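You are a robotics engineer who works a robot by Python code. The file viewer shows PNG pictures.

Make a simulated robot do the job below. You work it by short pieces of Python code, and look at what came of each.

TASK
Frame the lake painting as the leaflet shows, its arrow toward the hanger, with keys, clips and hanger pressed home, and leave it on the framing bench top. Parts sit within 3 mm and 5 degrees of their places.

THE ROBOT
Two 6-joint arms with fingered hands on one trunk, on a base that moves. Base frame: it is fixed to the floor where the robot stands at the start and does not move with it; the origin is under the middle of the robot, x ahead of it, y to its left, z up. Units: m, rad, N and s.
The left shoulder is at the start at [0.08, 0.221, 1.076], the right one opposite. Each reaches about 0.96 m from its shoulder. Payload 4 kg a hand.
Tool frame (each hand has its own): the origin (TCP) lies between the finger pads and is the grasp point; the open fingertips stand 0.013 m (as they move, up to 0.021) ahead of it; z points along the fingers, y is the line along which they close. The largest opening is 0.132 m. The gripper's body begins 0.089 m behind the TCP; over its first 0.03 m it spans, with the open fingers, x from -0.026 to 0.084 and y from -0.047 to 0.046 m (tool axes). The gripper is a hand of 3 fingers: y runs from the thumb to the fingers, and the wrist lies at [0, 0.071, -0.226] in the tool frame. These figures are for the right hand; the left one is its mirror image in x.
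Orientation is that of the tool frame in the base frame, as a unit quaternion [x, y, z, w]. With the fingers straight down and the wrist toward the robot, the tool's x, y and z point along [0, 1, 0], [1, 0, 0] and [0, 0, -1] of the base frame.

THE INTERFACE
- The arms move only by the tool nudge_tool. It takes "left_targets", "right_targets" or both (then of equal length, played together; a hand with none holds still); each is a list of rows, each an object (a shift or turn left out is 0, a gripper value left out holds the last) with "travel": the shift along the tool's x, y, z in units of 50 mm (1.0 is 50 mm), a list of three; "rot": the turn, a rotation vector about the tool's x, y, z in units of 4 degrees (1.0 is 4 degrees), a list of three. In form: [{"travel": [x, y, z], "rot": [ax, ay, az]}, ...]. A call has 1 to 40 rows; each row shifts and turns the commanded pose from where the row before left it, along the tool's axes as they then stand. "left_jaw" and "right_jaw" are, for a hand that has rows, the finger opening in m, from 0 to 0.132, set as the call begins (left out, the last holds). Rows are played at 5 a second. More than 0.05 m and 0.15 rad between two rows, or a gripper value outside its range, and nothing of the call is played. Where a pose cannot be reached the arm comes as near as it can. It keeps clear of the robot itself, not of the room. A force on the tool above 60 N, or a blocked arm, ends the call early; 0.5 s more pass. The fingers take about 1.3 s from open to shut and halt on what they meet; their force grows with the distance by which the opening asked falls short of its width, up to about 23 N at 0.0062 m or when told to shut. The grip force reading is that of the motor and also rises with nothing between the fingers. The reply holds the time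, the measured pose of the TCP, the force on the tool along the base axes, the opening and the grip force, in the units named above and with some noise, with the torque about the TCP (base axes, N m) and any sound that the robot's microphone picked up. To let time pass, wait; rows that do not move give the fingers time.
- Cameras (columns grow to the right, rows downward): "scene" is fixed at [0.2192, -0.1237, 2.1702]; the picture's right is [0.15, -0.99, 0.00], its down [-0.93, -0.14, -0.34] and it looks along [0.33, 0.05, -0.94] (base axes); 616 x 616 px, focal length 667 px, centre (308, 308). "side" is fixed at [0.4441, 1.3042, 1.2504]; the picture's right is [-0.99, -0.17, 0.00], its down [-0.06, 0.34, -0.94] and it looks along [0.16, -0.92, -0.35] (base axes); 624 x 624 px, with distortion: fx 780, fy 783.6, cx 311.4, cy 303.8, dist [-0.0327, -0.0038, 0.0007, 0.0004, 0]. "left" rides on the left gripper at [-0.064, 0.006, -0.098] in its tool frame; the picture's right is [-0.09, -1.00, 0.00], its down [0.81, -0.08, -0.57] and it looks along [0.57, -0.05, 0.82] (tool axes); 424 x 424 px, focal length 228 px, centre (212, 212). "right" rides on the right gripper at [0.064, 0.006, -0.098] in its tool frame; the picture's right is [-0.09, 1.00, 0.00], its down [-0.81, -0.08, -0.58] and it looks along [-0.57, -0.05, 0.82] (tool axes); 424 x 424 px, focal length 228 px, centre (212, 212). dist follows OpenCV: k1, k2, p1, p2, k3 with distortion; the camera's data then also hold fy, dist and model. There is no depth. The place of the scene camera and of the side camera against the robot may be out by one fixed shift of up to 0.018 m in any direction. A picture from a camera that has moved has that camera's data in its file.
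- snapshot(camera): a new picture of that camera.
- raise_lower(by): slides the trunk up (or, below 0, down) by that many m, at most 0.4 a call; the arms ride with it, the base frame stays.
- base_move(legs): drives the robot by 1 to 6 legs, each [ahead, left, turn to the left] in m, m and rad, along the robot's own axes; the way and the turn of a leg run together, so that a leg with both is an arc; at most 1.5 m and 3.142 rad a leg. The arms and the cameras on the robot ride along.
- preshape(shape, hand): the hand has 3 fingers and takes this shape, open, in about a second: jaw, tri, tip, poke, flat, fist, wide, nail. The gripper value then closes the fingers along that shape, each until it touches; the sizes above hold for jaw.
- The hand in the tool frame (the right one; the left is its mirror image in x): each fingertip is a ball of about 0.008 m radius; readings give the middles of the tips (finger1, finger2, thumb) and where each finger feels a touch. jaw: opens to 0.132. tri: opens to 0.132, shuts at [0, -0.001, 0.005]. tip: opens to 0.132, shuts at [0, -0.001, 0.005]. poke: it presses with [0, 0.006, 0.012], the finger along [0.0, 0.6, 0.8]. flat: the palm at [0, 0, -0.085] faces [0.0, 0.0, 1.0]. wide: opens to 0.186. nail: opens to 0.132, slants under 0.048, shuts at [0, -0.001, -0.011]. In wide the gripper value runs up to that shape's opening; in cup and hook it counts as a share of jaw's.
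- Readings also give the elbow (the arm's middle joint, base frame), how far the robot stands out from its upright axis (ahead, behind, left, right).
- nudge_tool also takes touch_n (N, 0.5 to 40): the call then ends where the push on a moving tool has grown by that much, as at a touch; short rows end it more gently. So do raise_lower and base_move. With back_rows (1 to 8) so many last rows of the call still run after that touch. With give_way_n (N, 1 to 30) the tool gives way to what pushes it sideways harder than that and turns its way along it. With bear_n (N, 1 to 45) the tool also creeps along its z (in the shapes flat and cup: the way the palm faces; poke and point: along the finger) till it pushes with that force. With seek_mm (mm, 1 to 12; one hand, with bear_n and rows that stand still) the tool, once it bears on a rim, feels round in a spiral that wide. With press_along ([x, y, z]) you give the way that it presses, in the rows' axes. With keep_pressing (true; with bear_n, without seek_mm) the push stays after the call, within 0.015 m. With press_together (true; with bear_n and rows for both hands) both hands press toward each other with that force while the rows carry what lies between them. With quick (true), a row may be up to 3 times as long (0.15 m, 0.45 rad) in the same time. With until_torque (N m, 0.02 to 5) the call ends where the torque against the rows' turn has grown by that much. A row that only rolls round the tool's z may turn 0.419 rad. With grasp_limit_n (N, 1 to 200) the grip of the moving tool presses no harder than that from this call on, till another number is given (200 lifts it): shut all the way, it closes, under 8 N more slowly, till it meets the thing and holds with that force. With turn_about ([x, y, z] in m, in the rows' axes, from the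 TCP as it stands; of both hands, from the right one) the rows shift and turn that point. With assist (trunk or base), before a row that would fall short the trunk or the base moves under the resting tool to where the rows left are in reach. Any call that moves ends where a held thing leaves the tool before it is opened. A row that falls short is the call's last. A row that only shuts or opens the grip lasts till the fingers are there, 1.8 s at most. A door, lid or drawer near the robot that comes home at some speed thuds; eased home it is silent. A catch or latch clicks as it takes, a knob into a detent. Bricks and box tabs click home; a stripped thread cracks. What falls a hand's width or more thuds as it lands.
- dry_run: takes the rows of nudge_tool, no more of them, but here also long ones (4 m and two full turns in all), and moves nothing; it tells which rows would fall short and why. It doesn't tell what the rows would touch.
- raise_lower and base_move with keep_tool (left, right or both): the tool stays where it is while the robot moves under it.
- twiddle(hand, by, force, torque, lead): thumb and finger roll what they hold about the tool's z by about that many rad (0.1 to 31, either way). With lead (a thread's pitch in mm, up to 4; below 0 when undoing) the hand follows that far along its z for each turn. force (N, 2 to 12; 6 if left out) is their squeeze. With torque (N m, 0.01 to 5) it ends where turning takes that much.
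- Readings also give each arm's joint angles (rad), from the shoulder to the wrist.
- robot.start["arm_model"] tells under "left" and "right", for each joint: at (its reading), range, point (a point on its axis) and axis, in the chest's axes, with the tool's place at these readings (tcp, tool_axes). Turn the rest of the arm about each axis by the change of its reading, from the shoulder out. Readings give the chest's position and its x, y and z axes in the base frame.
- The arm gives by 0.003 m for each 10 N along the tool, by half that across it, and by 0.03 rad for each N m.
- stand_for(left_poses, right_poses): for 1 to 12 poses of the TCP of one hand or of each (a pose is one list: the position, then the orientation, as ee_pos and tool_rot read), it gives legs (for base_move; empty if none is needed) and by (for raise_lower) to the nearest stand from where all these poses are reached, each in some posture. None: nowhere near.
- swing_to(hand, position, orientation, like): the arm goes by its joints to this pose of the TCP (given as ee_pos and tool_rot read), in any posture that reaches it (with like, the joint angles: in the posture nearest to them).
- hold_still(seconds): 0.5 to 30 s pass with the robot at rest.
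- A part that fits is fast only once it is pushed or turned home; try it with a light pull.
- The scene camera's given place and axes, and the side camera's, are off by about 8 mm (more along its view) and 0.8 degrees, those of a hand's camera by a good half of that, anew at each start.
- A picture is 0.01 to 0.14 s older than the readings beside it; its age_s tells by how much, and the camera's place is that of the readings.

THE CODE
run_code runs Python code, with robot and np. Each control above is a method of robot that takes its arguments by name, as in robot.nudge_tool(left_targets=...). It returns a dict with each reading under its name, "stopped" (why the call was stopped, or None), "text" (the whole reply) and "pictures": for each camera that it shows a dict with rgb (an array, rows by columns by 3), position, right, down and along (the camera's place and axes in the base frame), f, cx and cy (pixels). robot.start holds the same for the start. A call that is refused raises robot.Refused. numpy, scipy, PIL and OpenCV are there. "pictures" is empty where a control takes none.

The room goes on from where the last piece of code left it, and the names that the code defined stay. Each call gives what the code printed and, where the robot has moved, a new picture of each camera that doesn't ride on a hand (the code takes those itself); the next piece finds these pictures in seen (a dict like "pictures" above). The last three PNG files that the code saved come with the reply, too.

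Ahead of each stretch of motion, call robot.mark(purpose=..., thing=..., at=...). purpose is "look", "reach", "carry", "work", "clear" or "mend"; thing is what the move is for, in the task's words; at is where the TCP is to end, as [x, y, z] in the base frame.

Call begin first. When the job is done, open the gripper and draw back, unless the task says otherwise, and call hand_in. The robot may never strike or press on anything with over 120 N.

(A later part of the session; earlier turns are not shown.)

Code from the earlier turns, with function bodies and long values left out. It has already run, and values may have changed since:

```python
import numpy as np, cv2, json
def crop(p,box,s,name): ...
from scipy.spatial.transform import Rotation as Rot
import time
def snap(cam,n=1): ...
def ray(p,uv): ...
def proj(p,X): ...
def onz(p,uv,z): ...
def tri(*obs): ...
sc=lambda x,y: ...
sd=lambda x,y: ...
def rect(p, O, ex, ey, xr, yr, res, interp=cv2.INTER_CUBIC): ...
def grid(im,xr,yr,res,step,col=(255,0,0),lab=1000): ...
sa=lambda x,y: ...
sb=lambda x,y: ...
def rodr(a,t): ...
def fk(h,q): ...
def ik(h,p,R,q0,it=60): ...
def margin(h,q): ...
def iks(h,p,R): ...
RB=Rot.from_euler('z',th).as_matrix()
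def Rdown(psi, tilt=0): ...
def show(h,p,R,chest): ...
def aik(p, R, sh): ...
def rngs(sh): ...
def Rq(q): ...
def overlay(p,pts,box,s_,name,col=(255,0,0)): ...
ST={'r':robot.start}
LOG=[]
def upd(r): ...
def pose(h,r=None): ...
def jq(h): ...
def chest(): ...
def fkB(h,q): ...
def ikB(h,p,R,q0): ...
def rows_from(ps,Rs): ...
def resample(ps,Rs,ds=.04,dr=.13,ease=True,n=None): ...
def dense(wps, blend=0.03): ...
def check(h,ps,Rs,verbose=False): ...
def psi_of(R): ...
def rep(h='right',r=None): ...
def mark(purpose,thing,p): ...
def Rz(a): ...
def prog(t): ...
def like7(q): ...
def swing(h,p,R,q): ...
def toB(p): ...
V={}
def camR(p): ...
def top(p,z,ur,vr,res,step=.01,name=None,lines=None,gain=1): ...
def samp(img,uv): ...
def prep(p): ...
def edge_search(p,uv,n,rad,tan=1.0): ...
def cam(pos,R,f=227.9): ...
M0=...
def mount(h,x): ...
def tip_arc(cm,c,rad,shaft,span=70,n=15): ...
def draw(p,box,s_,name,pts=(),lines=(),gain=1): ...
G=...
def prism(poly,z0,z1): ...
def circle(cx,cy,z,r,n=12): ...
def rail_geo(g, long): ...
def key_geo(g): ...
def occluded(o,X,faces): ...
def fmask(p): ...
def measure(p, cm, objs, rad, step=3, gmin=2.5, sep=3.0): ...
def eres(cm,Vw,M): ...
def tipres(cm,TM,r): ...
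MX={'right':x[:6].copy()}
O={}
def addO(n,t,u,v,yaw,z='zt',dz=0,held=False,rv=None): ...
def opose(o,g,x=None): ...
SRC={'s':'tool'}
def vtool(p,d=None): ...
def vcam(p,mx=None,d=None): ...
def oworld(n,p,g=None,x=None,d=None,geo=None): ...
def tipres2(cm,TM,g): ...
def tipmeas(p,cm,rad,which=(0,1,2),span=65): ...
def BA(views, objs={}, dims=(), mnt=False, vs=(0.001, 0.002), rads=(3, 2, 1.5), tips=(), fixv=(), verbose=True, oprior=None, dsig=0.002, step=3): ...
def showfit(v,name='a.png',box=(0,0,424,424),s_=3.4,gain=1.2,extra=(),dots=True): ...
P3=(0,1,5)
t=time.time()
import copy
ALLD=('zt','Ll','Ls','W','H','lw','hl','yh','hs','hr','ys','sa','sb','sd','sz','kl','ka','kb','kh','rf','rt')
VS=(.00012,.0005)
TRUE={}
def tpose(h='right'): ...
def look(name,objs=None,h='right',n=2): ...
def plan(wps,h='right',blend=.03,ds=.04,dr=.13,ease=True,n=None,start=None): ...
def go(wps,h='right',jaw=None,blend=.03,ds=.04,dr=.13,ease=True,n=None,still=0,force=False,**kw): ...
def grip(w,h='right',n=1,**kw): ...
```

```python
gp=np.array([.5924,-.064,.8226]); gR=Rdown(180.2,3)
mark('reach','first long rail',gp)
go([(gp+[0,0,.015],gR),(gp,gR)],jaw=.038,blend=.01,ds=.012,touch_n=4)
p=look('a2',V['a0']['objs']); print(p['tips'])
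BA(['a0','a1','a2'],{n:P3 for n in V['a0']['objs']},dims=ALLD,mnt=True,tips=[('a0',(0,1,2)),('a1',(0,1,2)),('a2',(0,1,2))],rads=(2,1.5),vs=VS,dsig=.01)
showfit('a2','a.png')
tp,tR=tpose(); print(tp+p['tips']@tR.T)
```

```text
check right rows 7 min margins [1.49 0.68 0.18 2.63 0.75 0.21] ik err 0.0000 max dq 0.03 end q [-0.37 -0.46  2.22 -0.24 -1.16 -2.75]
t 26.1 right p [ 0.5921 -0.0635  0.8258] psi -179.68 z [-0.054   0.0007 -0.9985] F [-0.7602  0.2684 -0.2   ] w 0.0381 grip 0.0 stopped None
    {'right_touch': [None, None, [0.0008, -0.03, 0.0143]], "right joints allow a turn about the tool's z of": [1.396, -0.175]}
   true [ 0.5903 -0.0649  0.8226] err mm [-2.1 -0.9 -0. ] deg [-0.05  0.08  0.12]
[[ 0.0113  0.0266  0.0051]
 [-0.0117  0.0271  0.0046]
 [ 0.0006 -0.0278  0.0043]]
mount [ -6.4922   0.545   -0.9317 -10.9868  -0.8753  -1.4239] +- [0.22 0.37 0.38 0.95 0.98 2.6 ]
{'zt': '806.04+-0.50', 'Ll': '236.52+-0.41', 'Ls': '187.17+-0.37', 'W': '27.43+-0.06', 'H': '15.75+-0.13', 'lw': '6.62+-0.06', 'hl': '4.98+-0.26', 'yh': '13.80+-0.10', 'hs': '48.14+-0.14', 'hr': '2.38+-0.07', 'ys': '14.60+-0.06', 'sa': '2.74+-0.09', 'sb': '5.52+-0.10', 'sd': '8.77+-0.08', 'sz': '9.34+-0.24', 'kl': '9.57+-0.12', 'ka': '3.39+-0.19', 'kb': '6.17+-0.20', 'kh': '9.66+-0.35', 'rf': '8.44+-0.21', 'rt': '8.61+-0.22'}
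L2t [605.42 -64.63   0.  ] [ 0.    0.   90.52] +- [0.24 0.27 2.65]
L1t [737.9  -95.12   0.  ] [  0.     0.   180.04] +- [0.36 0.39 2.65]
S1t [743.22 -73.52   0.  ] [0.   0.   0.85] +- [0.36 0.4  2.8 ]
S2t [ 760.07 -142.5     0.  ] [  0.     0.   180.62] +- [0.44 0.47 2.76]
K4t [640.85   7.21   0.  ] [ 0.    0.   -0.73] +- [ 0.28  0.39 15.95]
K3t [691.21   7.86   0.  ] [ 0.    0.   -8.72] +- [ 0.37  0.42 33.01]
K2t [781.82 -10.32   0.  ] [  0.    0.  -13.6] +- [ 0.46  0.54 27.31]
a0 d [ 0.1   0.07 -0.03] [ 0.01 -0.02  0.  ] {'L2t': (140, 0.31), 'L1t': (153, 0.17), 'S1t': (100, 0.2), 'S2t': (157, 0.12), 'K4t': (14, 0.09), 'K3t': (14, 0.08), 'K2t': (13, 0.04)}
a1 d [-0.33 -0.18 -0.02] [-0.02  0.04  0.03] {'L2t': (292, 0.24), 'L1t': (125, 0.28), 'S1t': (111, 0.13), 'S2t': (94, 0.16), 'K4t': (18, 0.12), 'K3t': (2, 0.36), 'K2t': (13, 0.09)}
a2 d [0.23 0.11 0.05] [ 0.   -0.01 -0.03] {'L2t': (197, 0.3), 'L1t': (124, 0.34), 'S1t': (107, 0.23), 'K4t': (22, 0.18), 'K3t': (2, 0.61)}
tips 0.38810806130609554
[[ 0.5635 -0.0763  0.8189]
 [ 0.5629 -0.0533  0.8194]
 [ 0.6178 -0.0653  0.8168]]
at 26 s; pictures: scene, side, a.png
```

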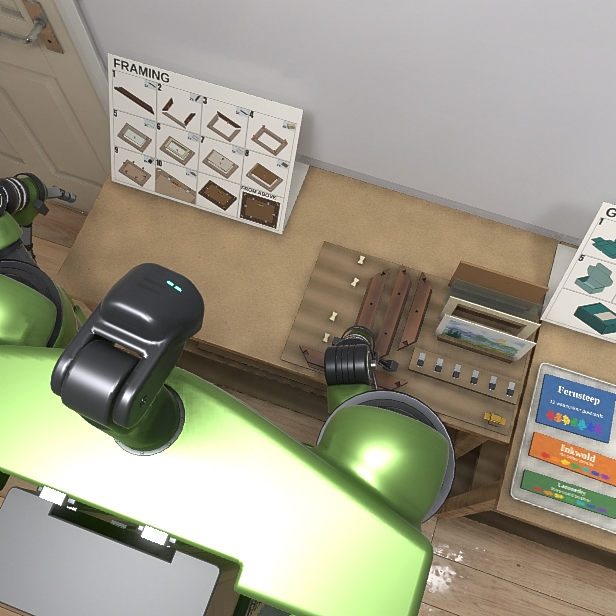

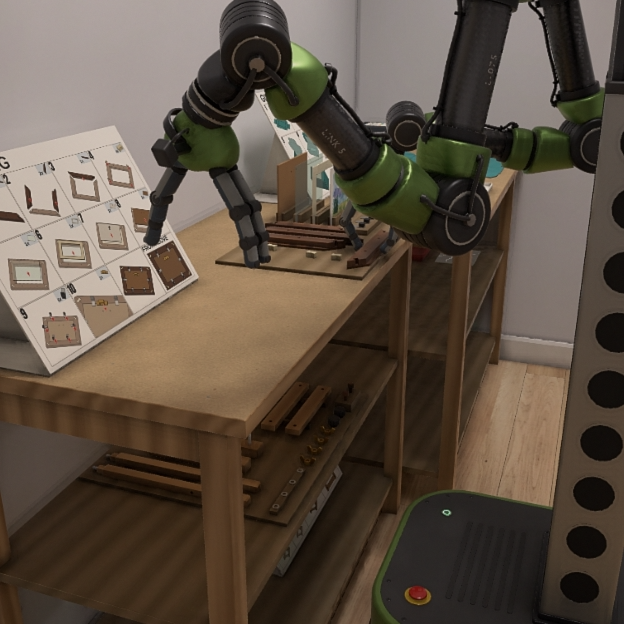

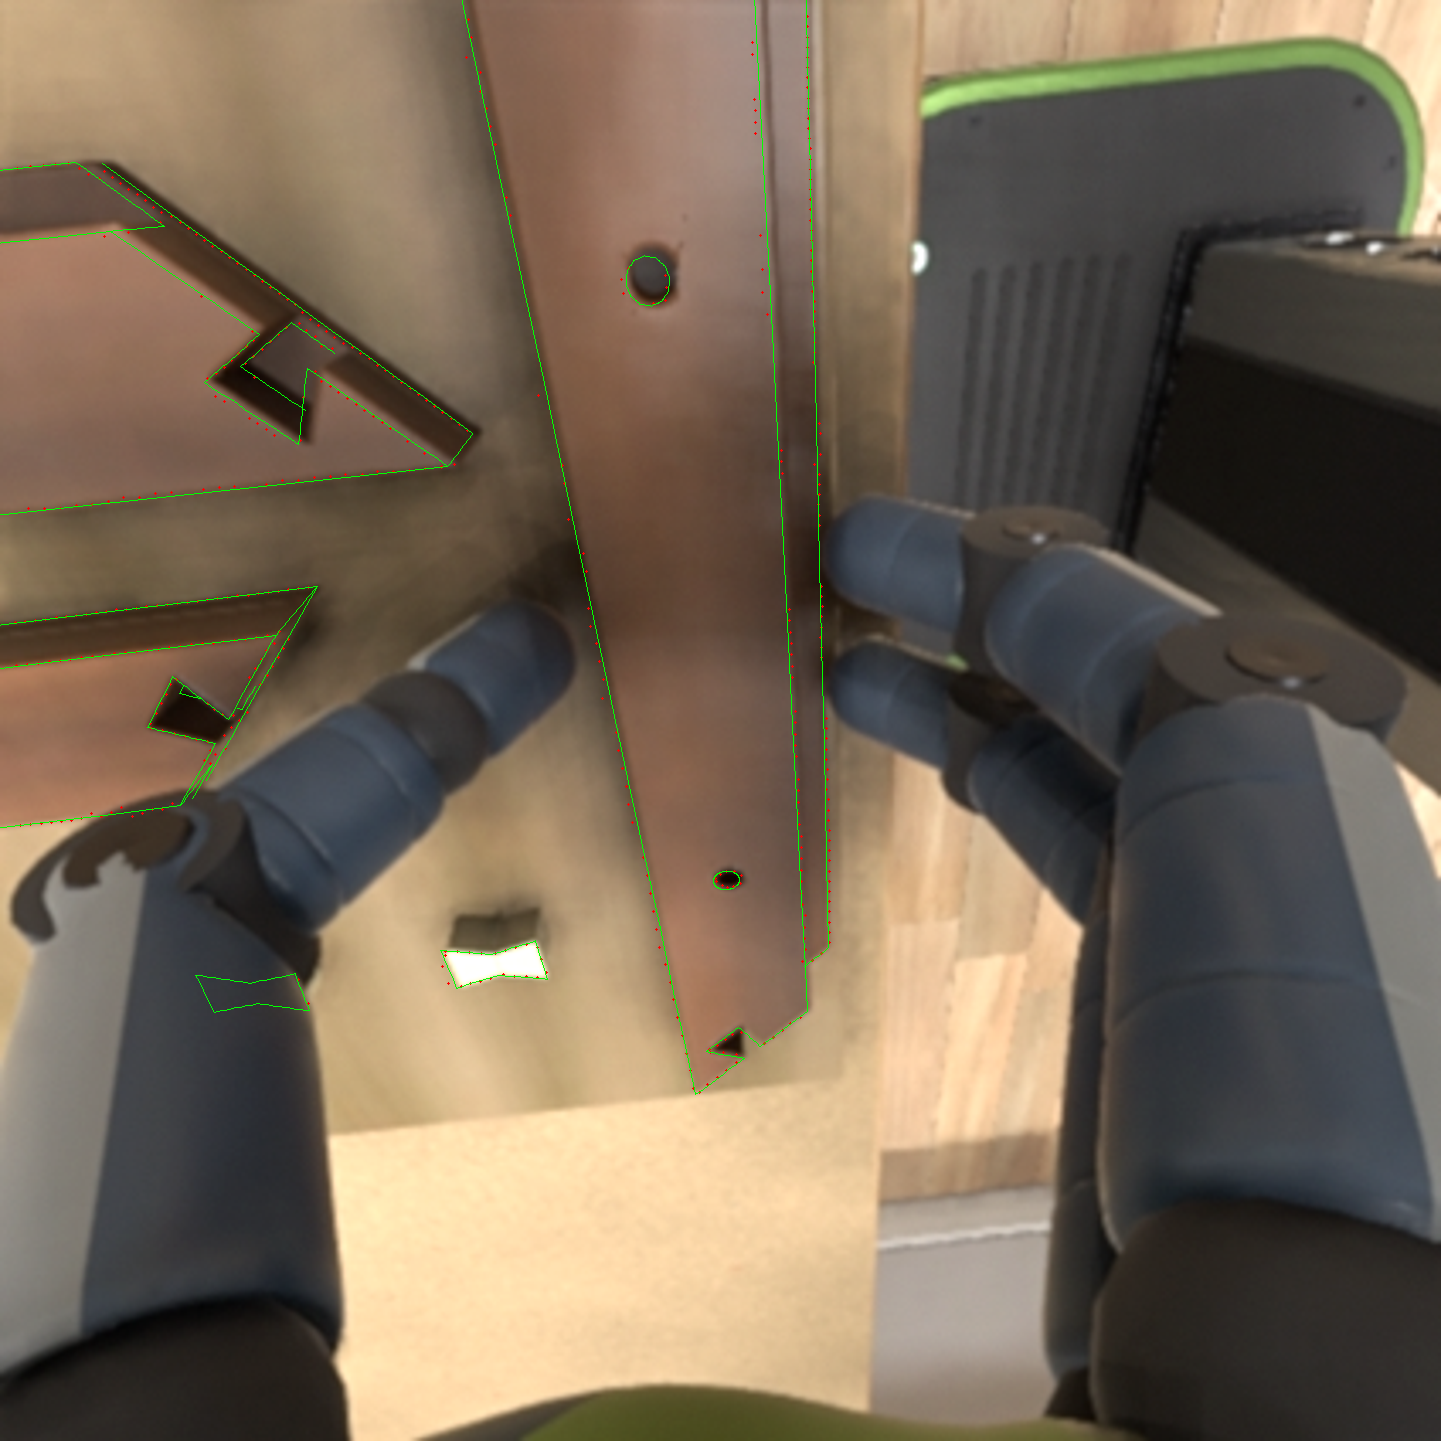

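```python
print(V['a2']['age_s'])
q=toB(robot.snapshot(camera='right')['pictures']['right']); print(q['position']-V['a2']['position'], np.abs(q['rgb'].astype(float)-V['a2']['rgb']).mean())
TP=[('a0',(0,1,2)),('a1',(0,1,2)),('a2',(0,1,2))]
BA(['a0','a1','a2'],{n:P3 for n in V['a0']['objs']},dims=ALLD,mnt=True,tips=TP,rads=(4,3,2,1.5),vs=(.0015,.003),dsig=.01)
for v in ('a0','a1','a2'):
    tp,tR=vtool(V[v]); print(v,'fit - reading',(tp-V[v]['tp'])*1000,np.degrees(Rot.from_matrix(tR@V[v]['tR'].T).as_rotvec()))
showfit('a2','a.png');
```

```text
0.056
[0. 0. 0.] 4.113889877773822
mount [ -6.3573   1.56    -0.9616 -10.43    -1.9464   4.6028] +- [0.28 0.49 0.38 1.88 2.2  3.26]
{'zt': '805.23+-2.13', 'Ll': '238.30+-2.44', 'Ls': '187.94+-1.94', 'W': '27.32+-0.28', 'H': '15.90+-0.20', 'lw': '6.81+-0.08', 'hl': '4.90+-0.19', 'yh': '13.79+-0.17', 'hs': '48.39+-0.51', 'hr': '2.38+-0.07', 'ys': '14.84+-0.16', 'sa': '3.16+-0.09', 'sb': '5.79+-0.10', 'sd': '9.10+-0.11', 'sz': '10.30+-0.20', 'kl': '9.41+-0.14', 'ka': '3.37+-0.19', 'kb': '6.16+-0.20', 'kh': '10.52+-0.37', 'rf': '7.86+-0.23', 'rt': '8.98+-0.24'}
L2t [604.67 -64.41   0.  ] [ 0.    0.   90.07] +- [0.89 1.01 3.7 ]
L1t [737.45 -96.01   0.  ] [  0.     0.   179.64] +- [1.68 0.99 3.74]
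S1t [743.23 -74.19   0.  ] [0.   0.   0.44] +- [1.73 1.05 3.79]
S2t [ 759.36 -143.69    0.  ] [  0.     0.   180.21] +- [1.9  1.08 3.82]
K4t [640.73   7.08   0.  ] [ 0.    0.   -0.92] +- [ 0.98  1.52 14.88]
K3t [691.07   7.41   0.  ] [ 0.    0.   -8.85] +- [ 1.3   1.54 30.11]
K2t [781.51 -11.35   0.  ] [  0.     0.   -13.98] +- [ 2.08  1.48 28.21]
a0 d [-0.05  0.25 -0.08] [-0.15 -0.08 -0.04] {'L2t': (142, 0.24), 'L1t': (155, 0.22), 'S1t': (100, 0.22), 'S2t': (159, 0.12), 'K4t': (14, 0.05), 'K3t': (14, 0.07), 'K2t': (13, 0.13)}
a1 d [-0.63 -0.38 -0.04] [0.07 0.08 0.05] {'L2t': (290, 0.17), 'L1t': (126, 0.16), 'S1t': (108, 0.11), 'S2t': (89, 0.11), 'K4t': (18, 0.05), 'K3t': (2, 0.16), 'K2t': (13, 0.16)}
a2 d [0.76 0.22 0.14] [ 0.01  0.11 -0.01] {'L2t': (264, 0.17), 'L1t': (168, 0.1), 'S1t': (99, 0.13), 'K4t': (23, 0.14), 'K3t': (3, 0.17)}
tips 0.37553795976250504
a0 fit - reading [-0.0629  0.4517 -0.0361] [-0.1465 -0.0835 -0.0387]
a1 fit - reading [-2.1016 -1.6238 -1.7403] [-0.0394 -0.0748  0.0448]
a2 fit - reading [-1.072  -1.2005 -3.0878] [-0.0943  0.1044 -0.0101]
at 26 s; pictures: a.png
```

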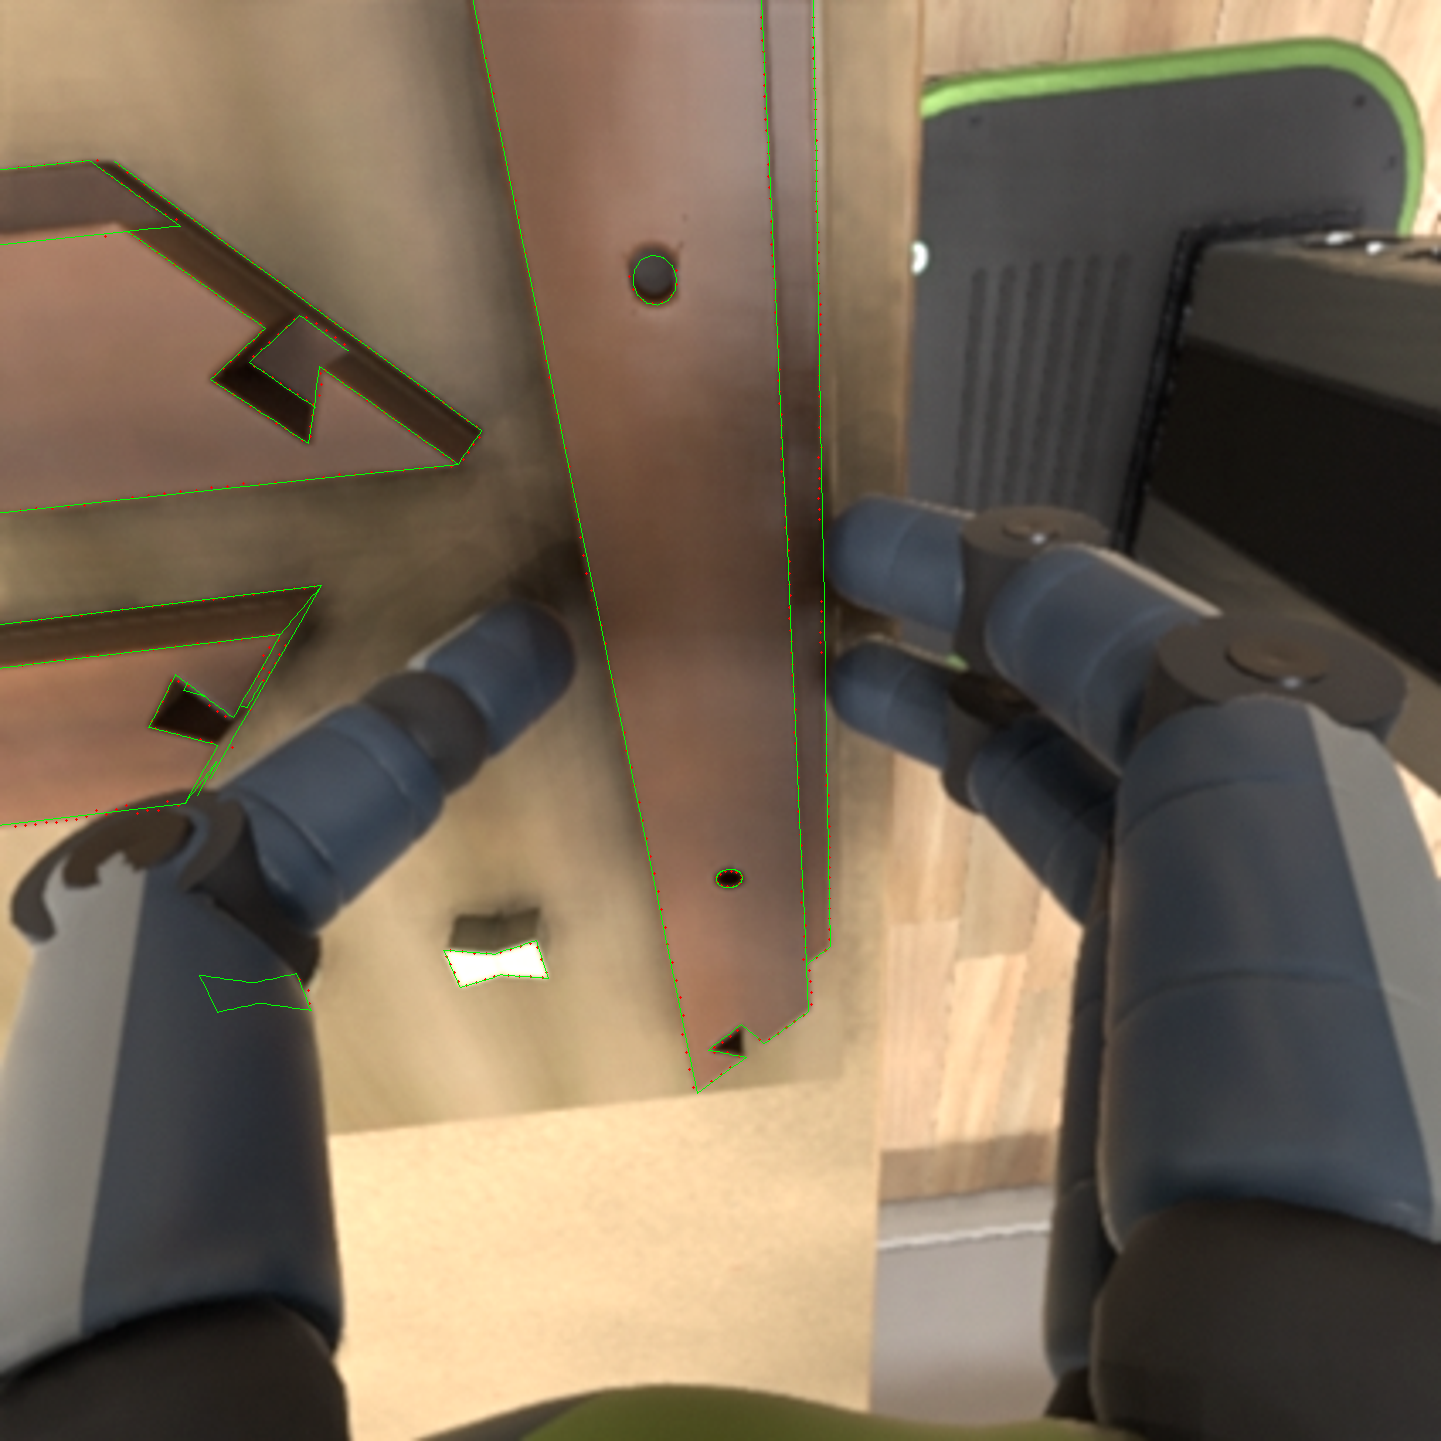

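```python
r=upd(robot.hold_still(seconds=.5)); rep()
p=look('a3',V['a0']['objs']); p['d']=V['a2']['d'].copy(); print(tpose()[0], np.abs(p['rgb'].astype(float)-V['a2']['rgb']).mean(),p['age_s'])
BA(['a3'],rads=(4,3,2,1.5),vs=(.0015,.003))
tp,tR=vtool(p); print('fit',tp,'fit - reading',(tp-p['tp'])*1000,np.degrees(Rot.from_matrix(tR@p['tR'].T).as_rotvec()))
print(ST['r']['text'])
```

```text
t 26.7 right p [ 0.5921 -0.0635  0.8258] psi -179.76 z [-0.054   0.0007 -0.9985] F [ 0.1789  0.1341 -0.5   ] w 0.0381 grip 0.0 stopped None
    {'left_mean force': [-0.01, -0.38, -0.26], 'right_mean force': [0.25, 0.0, 0.04], 'right_touch': [None, None, [-0.001, -0.0291, 0.0145]]}
[ 0.5903 -0.0649  0.8225] 6.817847395277085 0.035
a3 d [0.77 0.18 0.18] [ 0.    0.1  -0.02] {'L2t': (266, 0.19), 'L1t': (170, 0.1), 'S1t': (100, 0.16), 'K4t': (23, 0.06), 'K3t': (3, 0.05)}
fit [ 0.591  -0.0647  0.8227] fit - reading [-1.0629 -1.2213 -3.1216] [-0.0733  0.033   0.0668]
time: 26.7
left_ee_pos: [0.711, 0.4543, 0.9955]
left_tool_rot: [-0.584, 0.812, -0.001, 0.013]
left_wrist_force: [-0.9, 0.1, -0.1]
left_mean force: [-0.01, -0.38, -0.26]
left_torque: [0.01, 0.01, 0.0]
left_width: 0.1319
left_finger_force: 0.1
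left_shape: jaw
left_fingertips: [[-0.0122, 0.0746, 0.005], [0.0114, 0.0739, 0.0051], [0.0005, -0.0754, 0.0032]]
left_joint angles: [0.946, 0.099, 0.0, 2.251, 0.646, -1.88, 2.4]
left_elbow: [0.4416, 0.2842, 1.0047]
right_ee_pos: [0.5712, -0.1683, 0.8258]
right_tool_rot: [-0.642, 0.766, 0.021, -0.017]
right_wrist_force: [0.2, 0.1, -0.5]
right_mean force: [0.25, 0.0, 0.04]
right_torque: [0.0, 0.02, 0.07]
right_width: 0.0381
right_finger_force: 0.0
right_shape: jaw
right_fingertips: [[0.0113, 0.0266, 0.0051], [-0.0117, 0.0271, 0.0046], [0.0006, -0.0278, 0.0043]]
right_touch: [-, -, [-0.001, -0.0291, 0.0145]]
right_joint angles: [-0.382, -0.463, 0.0, 2.232, -0.241, -1.168, -2.74]
right_elbow: [0.1771, -0.2257, 1.0251]
trunk travel left (down, up): [-0.628, 0.212]
robot x, y, heading: [0.2711, 0.0296, -0.183]
stands out: [0.445, 0.29, 0.584, 0.337]
chest position: [0.2705, 0.0332, 1.3756]
chest axes: [[0.9832, -0.1824, -0.0009], [0.1824, 0.9832, -0.0006], [0.001, 0.0005, 1.0]]
at 27 s; pictures: scene, side
```

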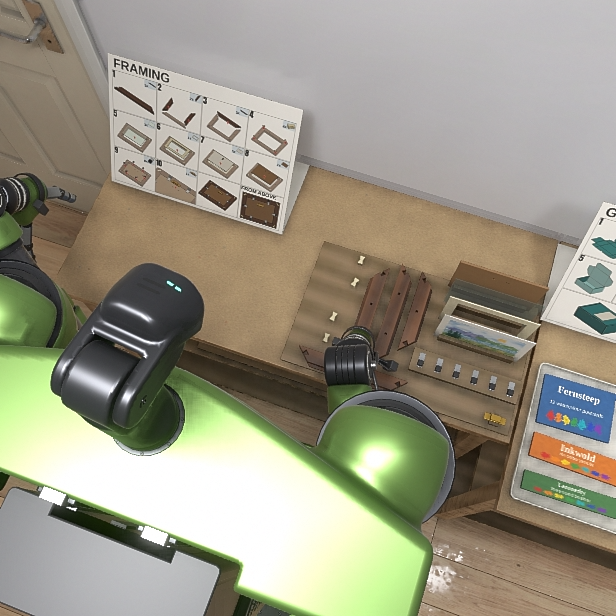

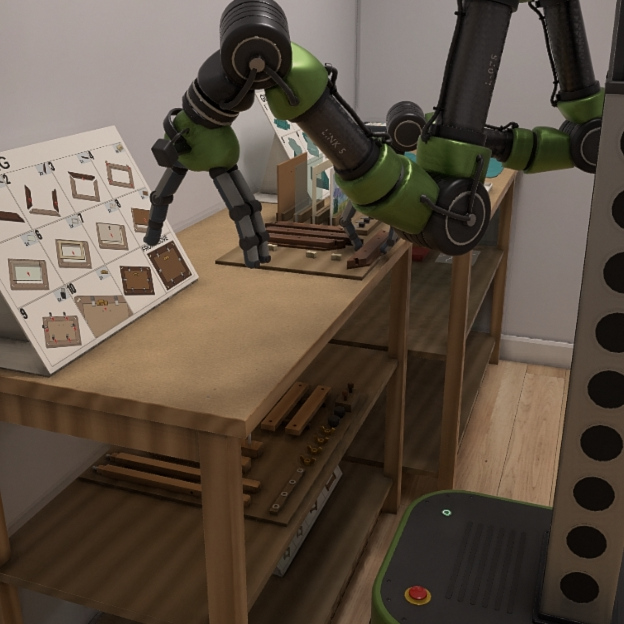

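```python
def rel(dp,dyaw=0,h='right',**kw):
    p,R=tpose(h); return go([(p+np.array(dp),Rz(dyaw)@R)],h=h,**kw)
mark('reach','first long rail',tpose()[0])
rel([.0005,0,.001],jaw=0.015,still=3,grasp_limit_n=12)
print(ST['r']['right_fingertips'])
p=look('a4',['L1t','S1t','K4t','L2t']); p['d']=V['a3']['d'].copy()
O['L2g']=copy.deepcopy(O['L2t']); p['objs'][-1]='L2g'
BA(['a4'],{'L2g':range(6)},rads=(4,3,2,1.5),vs=(.0015,.003))
showfit('a4','a.png');
```

```text
check right rows 1 min margins [1.49 0.69 0.34 2.63 0.84 0.25] ik err 0.0000 max dq 0.01 end q [-0.37 -0.46  2.23 -0.23 -1.16 -2.75]
t 27.6 right p [ 0.5929 -0.0637  0.8235] psi -179.76 z [-0.054   0.0007 -0.9985] F [-0.2773 -0.152   0.4   ] w 0.0269 grip 11.5 stopped None
    {'left_mean force': [-0.08, 0.29, -0.14], 'right_mean force': [-0.59, -0.52, 0.27], 'right_touch': [[0.0119, 0.0174, 0.0082], [-0.0113, 0.0171, 0.008], [0.0007, -0.0128, 0.0038]], "right joints allow a turn about the tool's z of": [1.222, -0.175]}
   true [ 0.5902 -0.064   0.823 ] err mm [-0.5  0.8 -0.5] deg [ 0.07  0.01 -0.09]
[[0.0123, 0.0208, 0.006], [-0.012, 0.0207, 0.005], [0.0003, -0.0207, 0.0021]]
L2g [605.19 -65.     1.52] [ 0.41 -2.44 90.17] +- [0.08 0.15 0.21 1.99 4.03 1.05]
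a4 d [ 1.61 -0.1   0.16] [-0.05  0.1   0.06] {'L1t': (168, 0.09), 'S1t': (97, 0.14), 'K4t': (23, 0.11), 'L2g': (235, 0.17)}
at 28 s; pictures: scene, side, a.png
```

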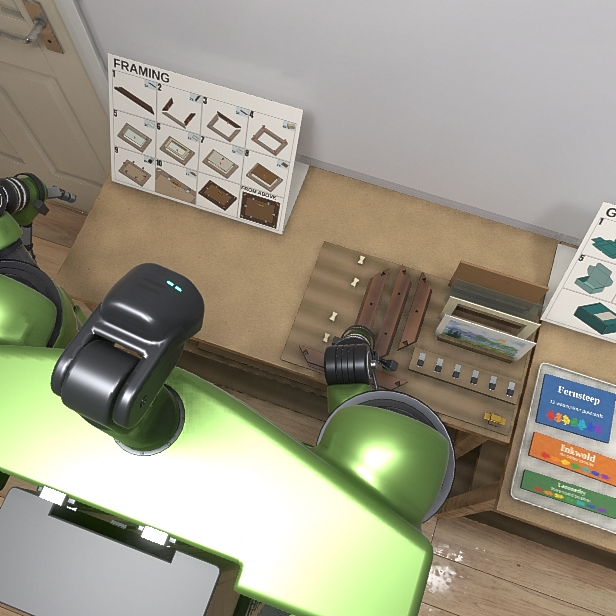

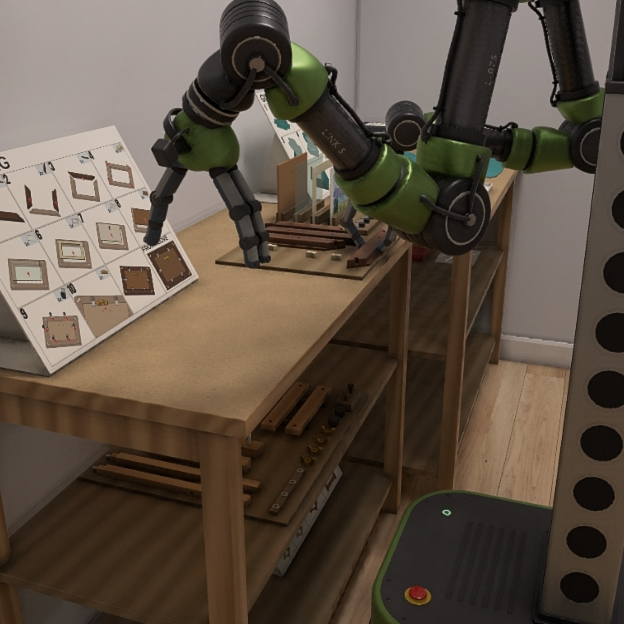

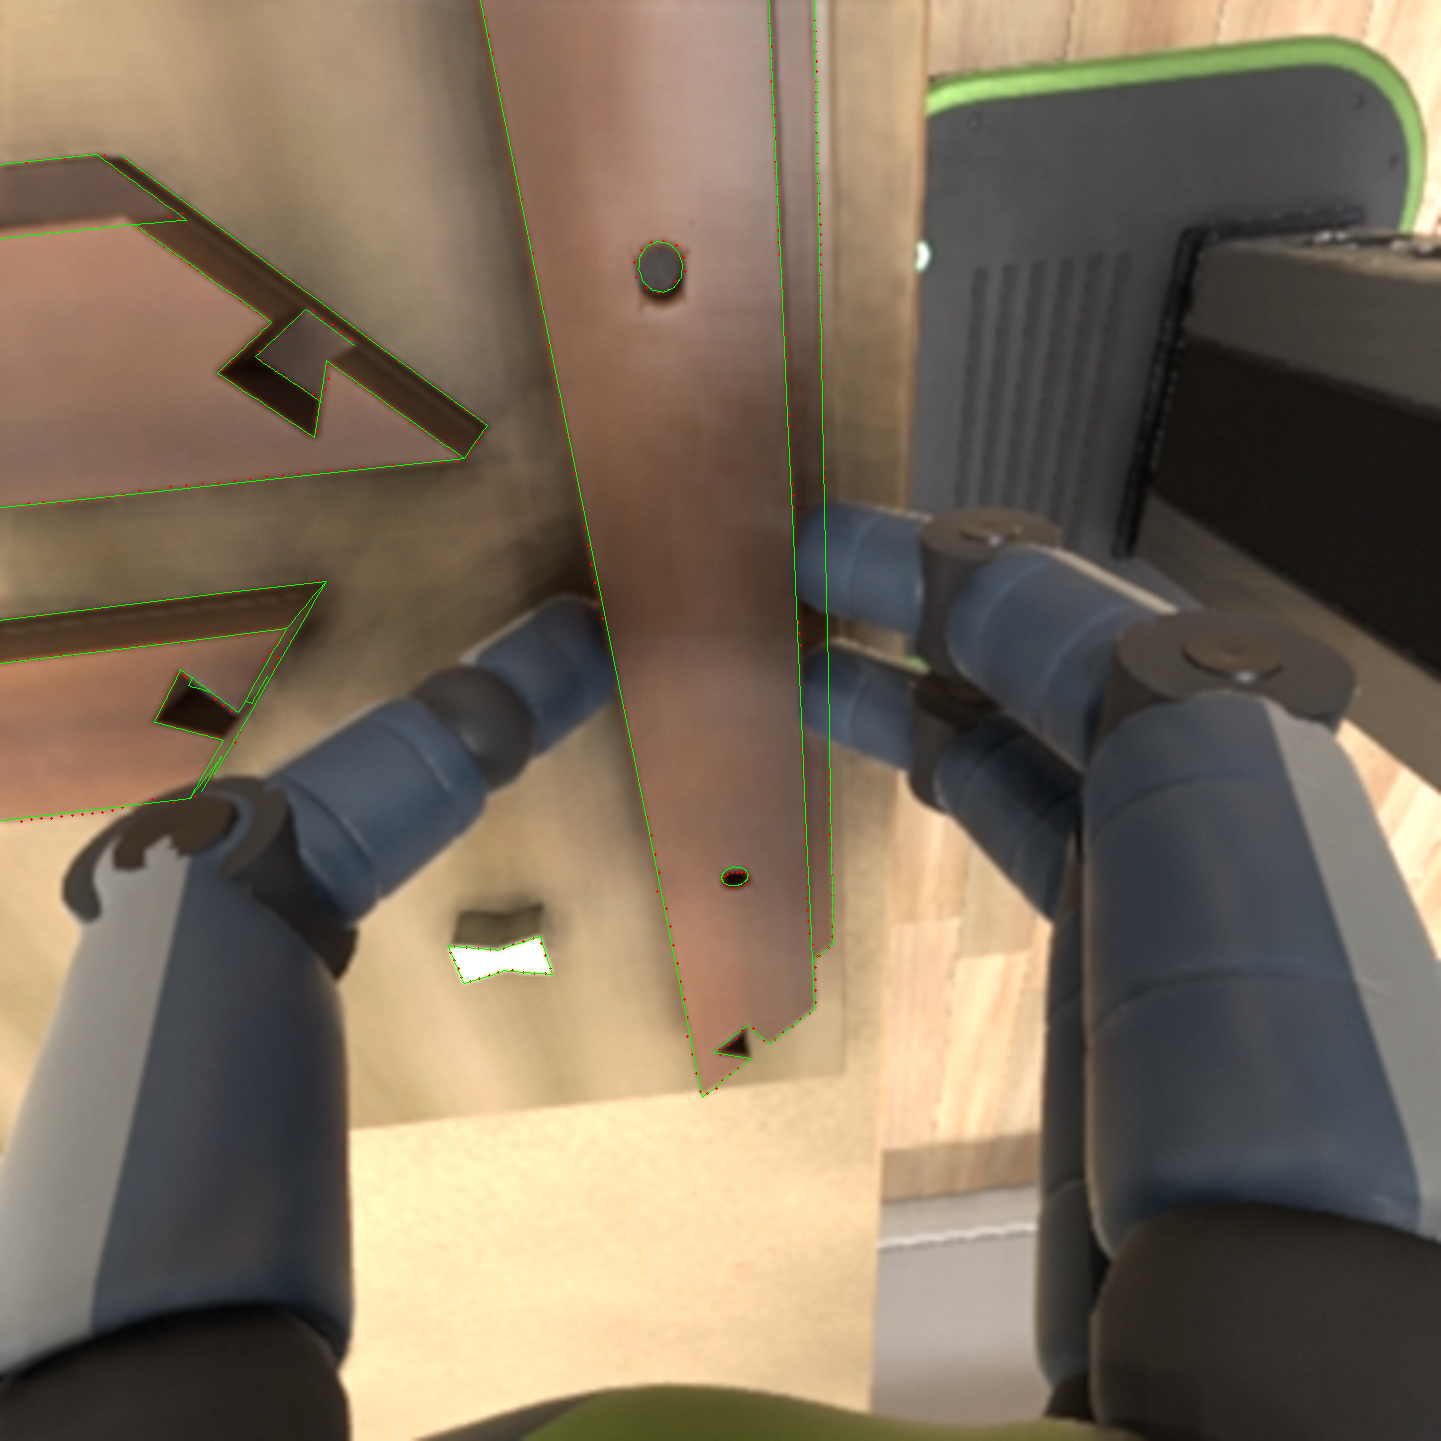

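```python
CMD={}; FIT={}
def avgpose(L):
    w=np.array([a[0] for a in L]); return sum(a[0]*a[1][0] for a in L)/w.sum(), Rot.from_matrix(np.array([a[1][1] for a in L])).mean(w).as_matrix()
def est(h='right'):
    k=(h,len(LOG))
    if k in FIT: return FIT[k]
    L=[(1.5,tpose(h)),(.7,pose(h))]
    if k in CMD: L.append((3,CMD[k]))
    return avgpose(L)
def setfit(v): FIT[(V[v]['h'],len(LOG))]=vtool(V[v])
def look(name,objs=None,h='right',n=2):
    p=toB(snap(h,n)); p['tp'],p['tR']=pose(h); p['tips']=np.array(ST['r'][h+'_fingertips']); p['h']=h; p['w']=ST['r'][h+'_width']; p['shape']=ST['r'][h+'_shape']
    p['objs']=list(objs or []); V[name]=p; TRUE[(h,len(LOG))]=vtool(p,np.zeros(6)); p['q']=jq(h)
    p['cmd']=CMD.get((h,len(LOG))); p['base']=est(h); return p
def vtool(p,d=None):
    d=p.get('d',np.zeros(6)) if d is None else d
    if 'base' in p: tp,tR=p['base']
    else: tR=camR(p)@M0[p['h']][1].T; tp=p['position']-tR@M0[p['h']][0]
    return tp+d[:3],Rot.from_rotvec(d[3:]).as_matrix()@tR
def go(wps,h='right',jaw=None,blend=.03,ds=.04,dr=.13,ease=True,n=None,still=0,force=False,**kw):
    ps,Rs=plan(wps,h,blend,ds,dr,ease,n,start=est(h))
    m,e=check(h,ps,Rs)
    if (m<0.0 or e>.002) and not force: raise RuntimeError('path not in reach')
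    rows=rows_from(ps,Rs)+[{'travel':[0,0,0],'rot':[0,0,0]}]*still
    if jaw is not None: kw[h+'_jaw']=float(jaw)
    while rows:
        r=upd(robot.nudge_tool(**{h+'_targets':rows[:40]},**kw)); rows=rows[40:]
        if r['stopped']: break
    if not r['stopped'] and 'bear_n' not in kw and 'give_way_n' not in kw: CMD[(h,len(LOG))]=(ps[-1],Rs[-1])
    rep(h); p,R=tpose(h); print('   cam',p,'err mm',((p-ps[-1])*1000).round(1),'deg',np.degrees(Rot.from_matrix(R@Rs[-1].T).as_rotvec()).round(2))
    return r
def rep(h='right',r=None):
    r=r or ST['r'];p,R=pose(h,r)
    print('t',r.get('time'),h,'p',p,'psi %.1f'%psi_of(R),'F',(RB.T@np.array(r.get(h+'_mean force',r[h+'_wrist_force']))).round(1),'w',r[h+'_width'],'grip',r[h+'_finger_force'],'stopped',r['stopped'])
    ex={k:v for k,v in r.items() if k not in robot.start and k!='pictures' and 'joints allow' not in k and 'mean force' not in k}
    if ex: print('   ',ex)
def rel(dp,dyaw=0,h='right',**kw):
    p,R=est(h); return go([(p+np.array(dp),Rz(dyaw)@R)],h=h,**kw)
def keep(fn,h='right'):
    e=est(h); r=upd(fn()); CMD[(h,len(LOG))]=e; return r
def grip(w,h='right',n=1,**kw):
    r=keep(lambda:robot.nudge_tool(**{h+'_targets':[{'travel':[0,0,0],'rot':[0,0,0]}]*n,h+'_jaw':float(w)},**kw),h); rep(h); print('   tips',r[h+'_fingertips']); return r
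def hold(name,src,v):
    t,R=opose(O[src],G); tp,tR=vtool(V[v]); O[name]=dict(t=O[src]['t'],x=np.r_[tR.T@(t-tp),0,0,0],z=None,held=True,R0=tR.T@R)
def held_world(n,tool):
    t,R=opose(O[n],G); return tool[0]+tool[1]@t,tool[1]@R
def tool_for(n,t,R):
    a,A=opose(O[n],G); tR=R@A.T; return t-tR@a,tR
def prO(t,R): return '%s yaw %.2f tilt %s'%((t*1000).round(2),np.degrees(np.arctan2(R[1,0],R[0,0])),np.degrees(np.array([-R[1,2],R[0,2]])).round(2))
setfit('a4'); hold('L2h','L2g','a4')
Fu,Fv=.672,.23; G['zb']=.7975
tp,tR=tool_for('L2h',np.array([Fu+.094,Fv,G['zb']+.008]),Rot.from_euler('y',-1,degrees=True).as_matrix()@Rz(90))
p,R=est(); mark('carry','first long rail',tp-[0,0,.008])
go([(p+[0,0,.035],R),(tp+[0,0,.035],tR),(tp,tR)])
p=look('b0',['L2h']); BA(['b0'],{'L2h':range(6)},vs=None,rads=(4,3,2,1.5)); print(prO(*held_world('L2h',est())))
showfit('b0','a.png');
```

```text
check right rows 12 min margins [1.07 0.69 0.29 2.41 0.57 0.24] ik err 0.0000 max dq 0.15 end q [-0.8   0.39  1.32 -0.45 -1.28 -2.31]
t 30.5 right p [0.7541 0.2326 0.8247] psi -179.8 F [ 0.6 -0.4 -0.2] w 0.0268 grip 12.7 stopped None
    {'right_touch': [[0.0119, 0.0169, 0.0081], [-0.0112, 0.0171, 0.0079], [-0.0004, -0.0138, 0.0041]]}
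   cam [0.7523 0.2307 0.8248] err mm [-0.8 -0.3  2.5] deg [ 0.07 -0.03  0.19]
L2h [ -0.39 -14.53  16.01] [0.15 0.41 0.01] +- [0.15 0.04 0.17 3.51 1.49 0.5 ]
b0 d [0. 0. 0.] [0. 0. 0.] {'L2h': (237, 0.12)}
[766.18 231.46 806.17] yaw 90.09 tilt [-0.37 -1.17]
at 31 s; pictures: scene, side, a.png
```

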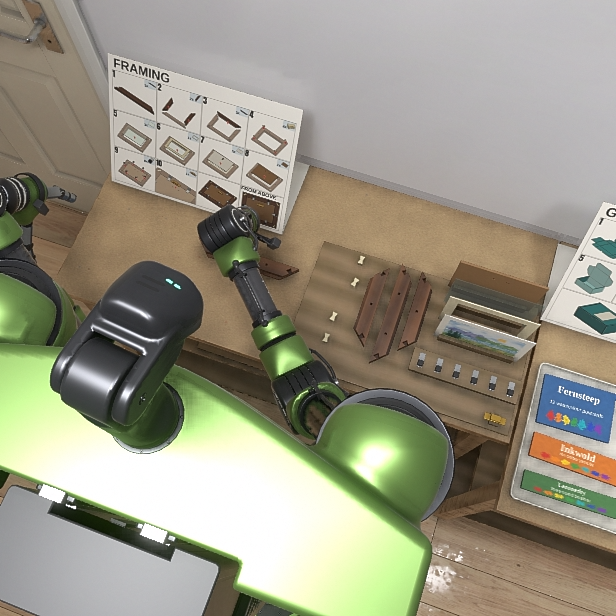

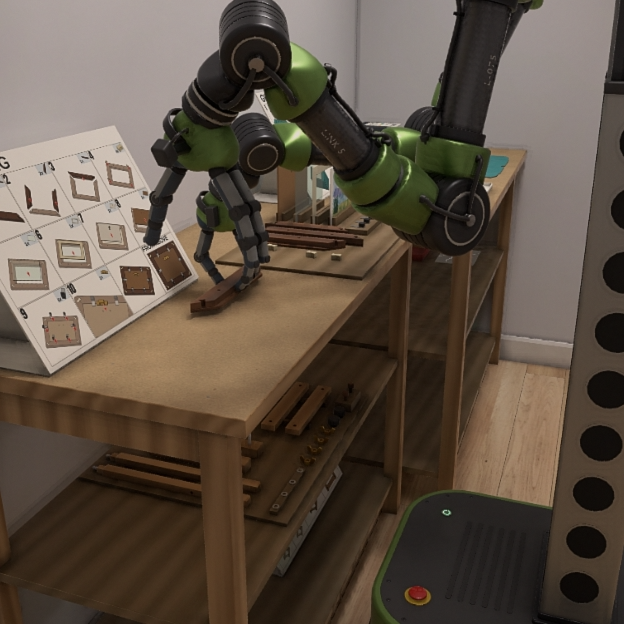

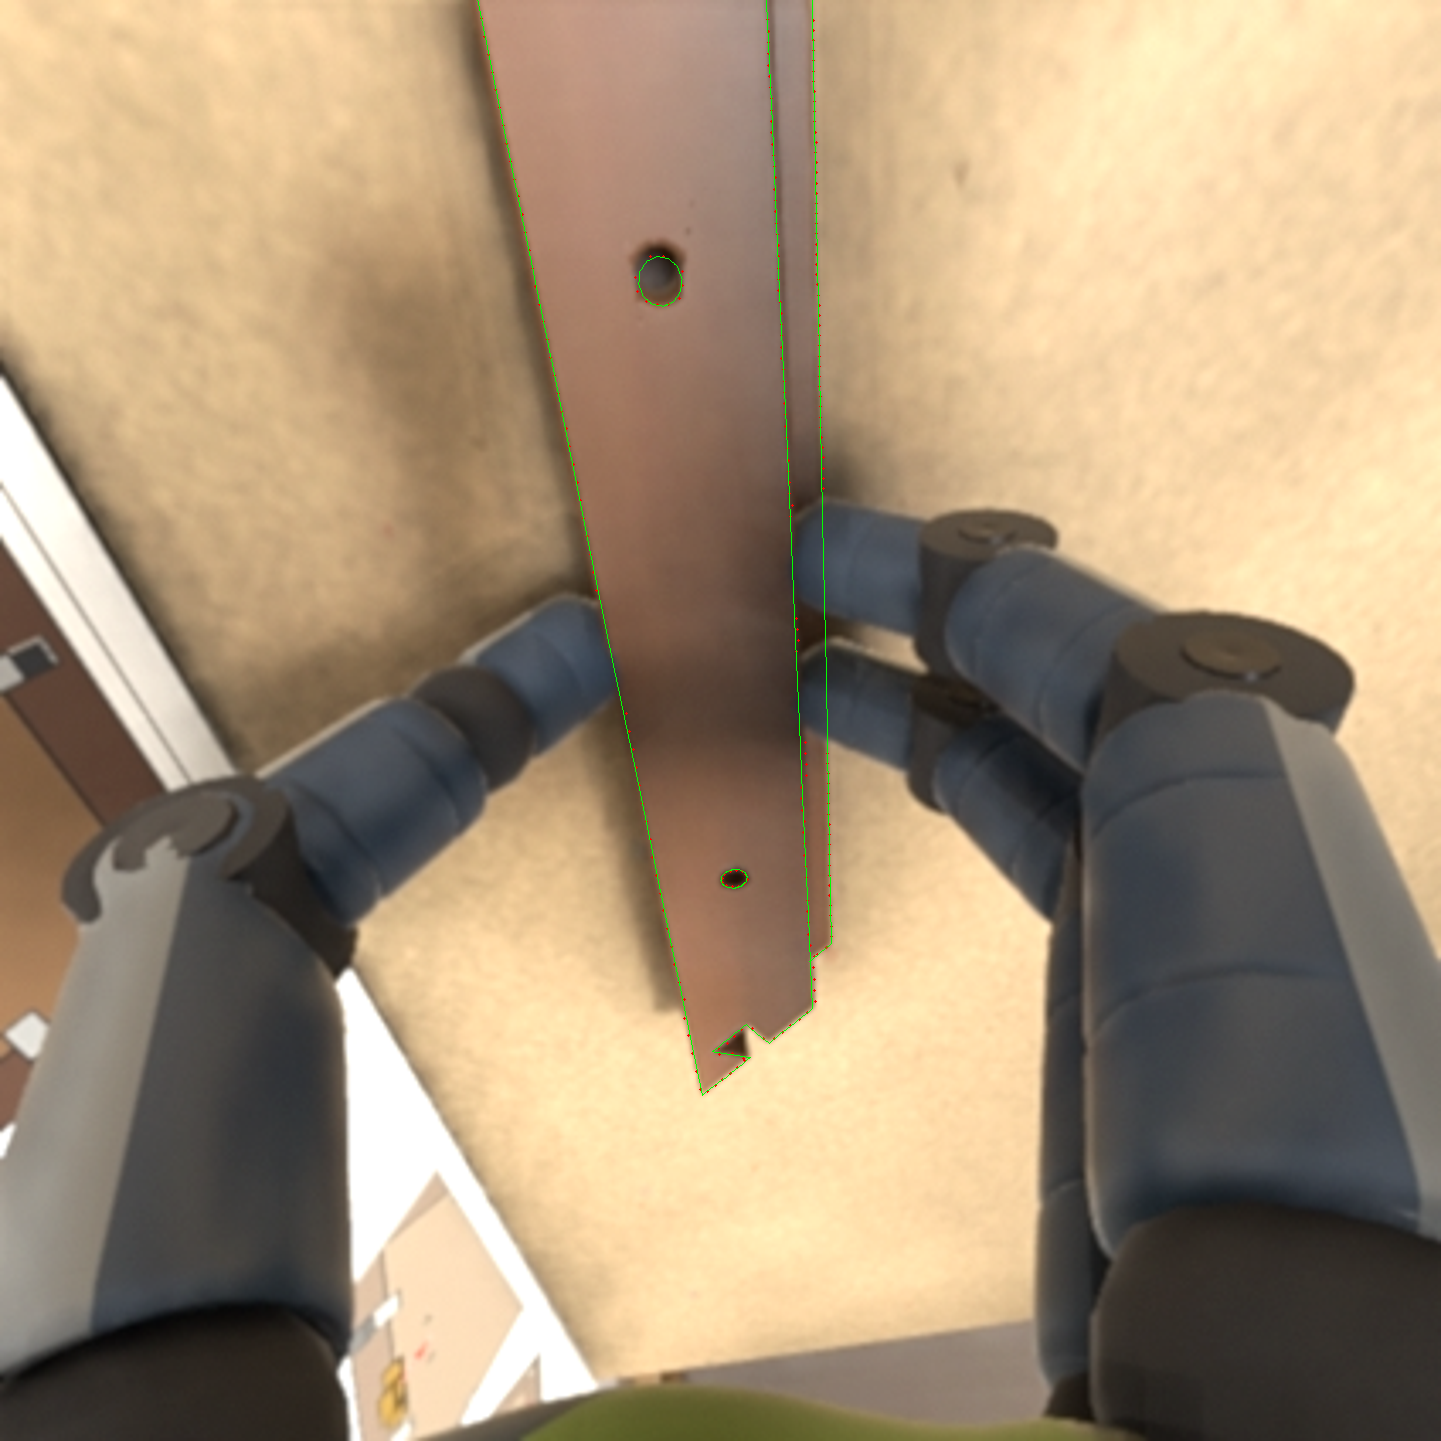

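```python
rel([0,0,-.014],touch_n=2.5,ds=.002,ease=False)
print(ST['r']['text'][:300])
p=look('b1',['L2h']); print(prO(*held_world('L2h',est())))
```

```text
check right rows 8 min margins [1.06 1.53 1.23 2.41 0.72 0.69] ik err 0.0000 max dq 0.01 end q [-0.8   0.38  1.29 -0.46 -1.25 -2.29]
t 32.6 right p [0.7538 0.2315 0.8159] psi -179.7 F [-0.2  0.5  1.2] w 0.0269 grip 12.6 stopped stopped in row 8 (right hand): the force on the tool changed by as much as was asked; the commanded pose now lies on the row's line, as far along as the tool got
    {'right_touch': [[0.0103, 0.016, 0.0099], [-0.0118, 0.0189, 0.0096], [-0.0001, -0.0151, 0.0036]], 'stopped in row 8 (right hand)': "the force on the tool changed by as much as was asked; the commanded pose now lies on the row's line, as far along as the tool got"}
   cam [0.7534 0.2304 0.8156] err mm [ 0.4 -0.7  6.3] deg [ 0.11 -0.02  0.1 ]
time: 32.6
left_ee_pos: [0.7126, 0.4541, 0.995]
left_tool_rot: [-0.584, 0.812, -0.001, 0.013]
left_wrist_force: [1.1, 0.4, -0.1]
left_torque: [0.01, 0.01, 0.03]
left_width: 0.1319
left_finger_force: 0.1
left_shape: jaw
left_fingertips: [[-0.0122, 0.0746, 0.005], [0.0114, 0.0739, 0.0051], [0.0005, -0
[766.72 231.17 798.55] yaw 90.20 tilt [-0.23 -1.17]
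at 33 s; pictures: scene, side
```

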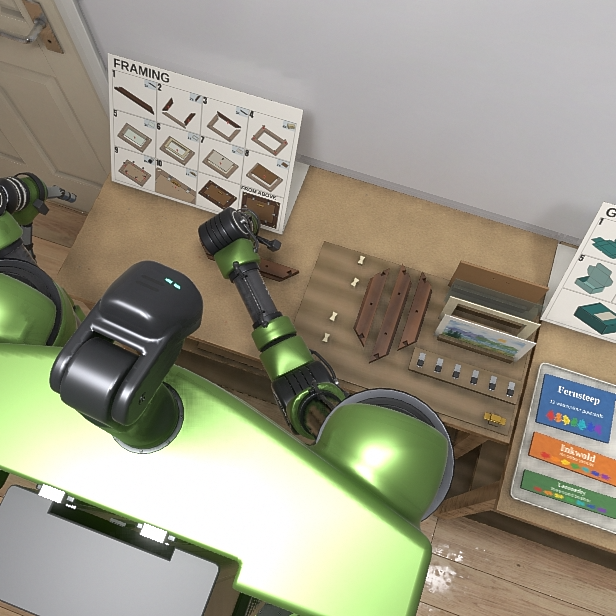

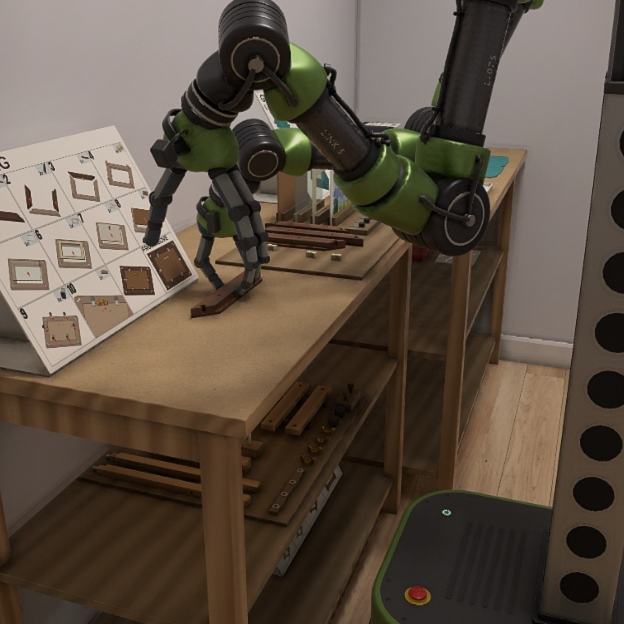

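```python
G['zb']=.798
BA(['b1'],{'L2h':range(6)},vs=None,rads=(3,2,1.5)); e=est(); t,R=held_world('L2h',e); print(prO(t,R))
mark('clear','first long rail',e[0]+[0,0,.03])
rel([0,0,.0008],jaw=.040,still=2)
addO('A','L',t[0],t[1],90.1,z='zb')
p=look('b2',['A']); BA(['b2'],{'A':P3},vs=(.0008,.002),rads=(4,3,2,1.5))
print(p['tips']); showfit('b2','a.png');
```

```text
L2h [ -0.46 -14.6   16.1 ] [-0.65  0.17 -0.05] +- [0.16 0.04 0.16 3.56 1.5  0.49]
b1 d [0. 0. 0.] [0. 0. 0.] {'L2h': (238, 0.12)}
[766.78 231.23 798.45] yaw 90.23 tilt [ 0.02 -0.37]
check right rows 1 min margins [1.07 1.53 1.25 2.41 0.74 0.69] ik err 0.0000 max dq 0.00 end q [-0.8   0.38  1.32 -0.45 -1.27 -2.31]
t 34.2 right p [0.7534 0.2321 0.8172] psi -179.7 F [ 0.2 -0.  -0.1] w 0.0406 grip 0.1 stopped None
   cam [0.7528 0.2308 0.8165] err mm [-0.7  0.   0.1] deg [ 0.03 -0.11 -0.07]
A [766.47 231.42   0.  ] [ 0.    0.   90.12] +- [0.8  0.81 2.06]
b2 d [ 0.01 -0.    0.02] [ 0.03 -0.06 -0.  ] {'A': (281, 0.14)}
[[ 0.0126  0.0283  0.0049]
 [-0.0124  0.0274  0.0053]
 [ 0.0001 -0.0287  0.0044]]
at 34 s; pictures: scene, side, a.png
```

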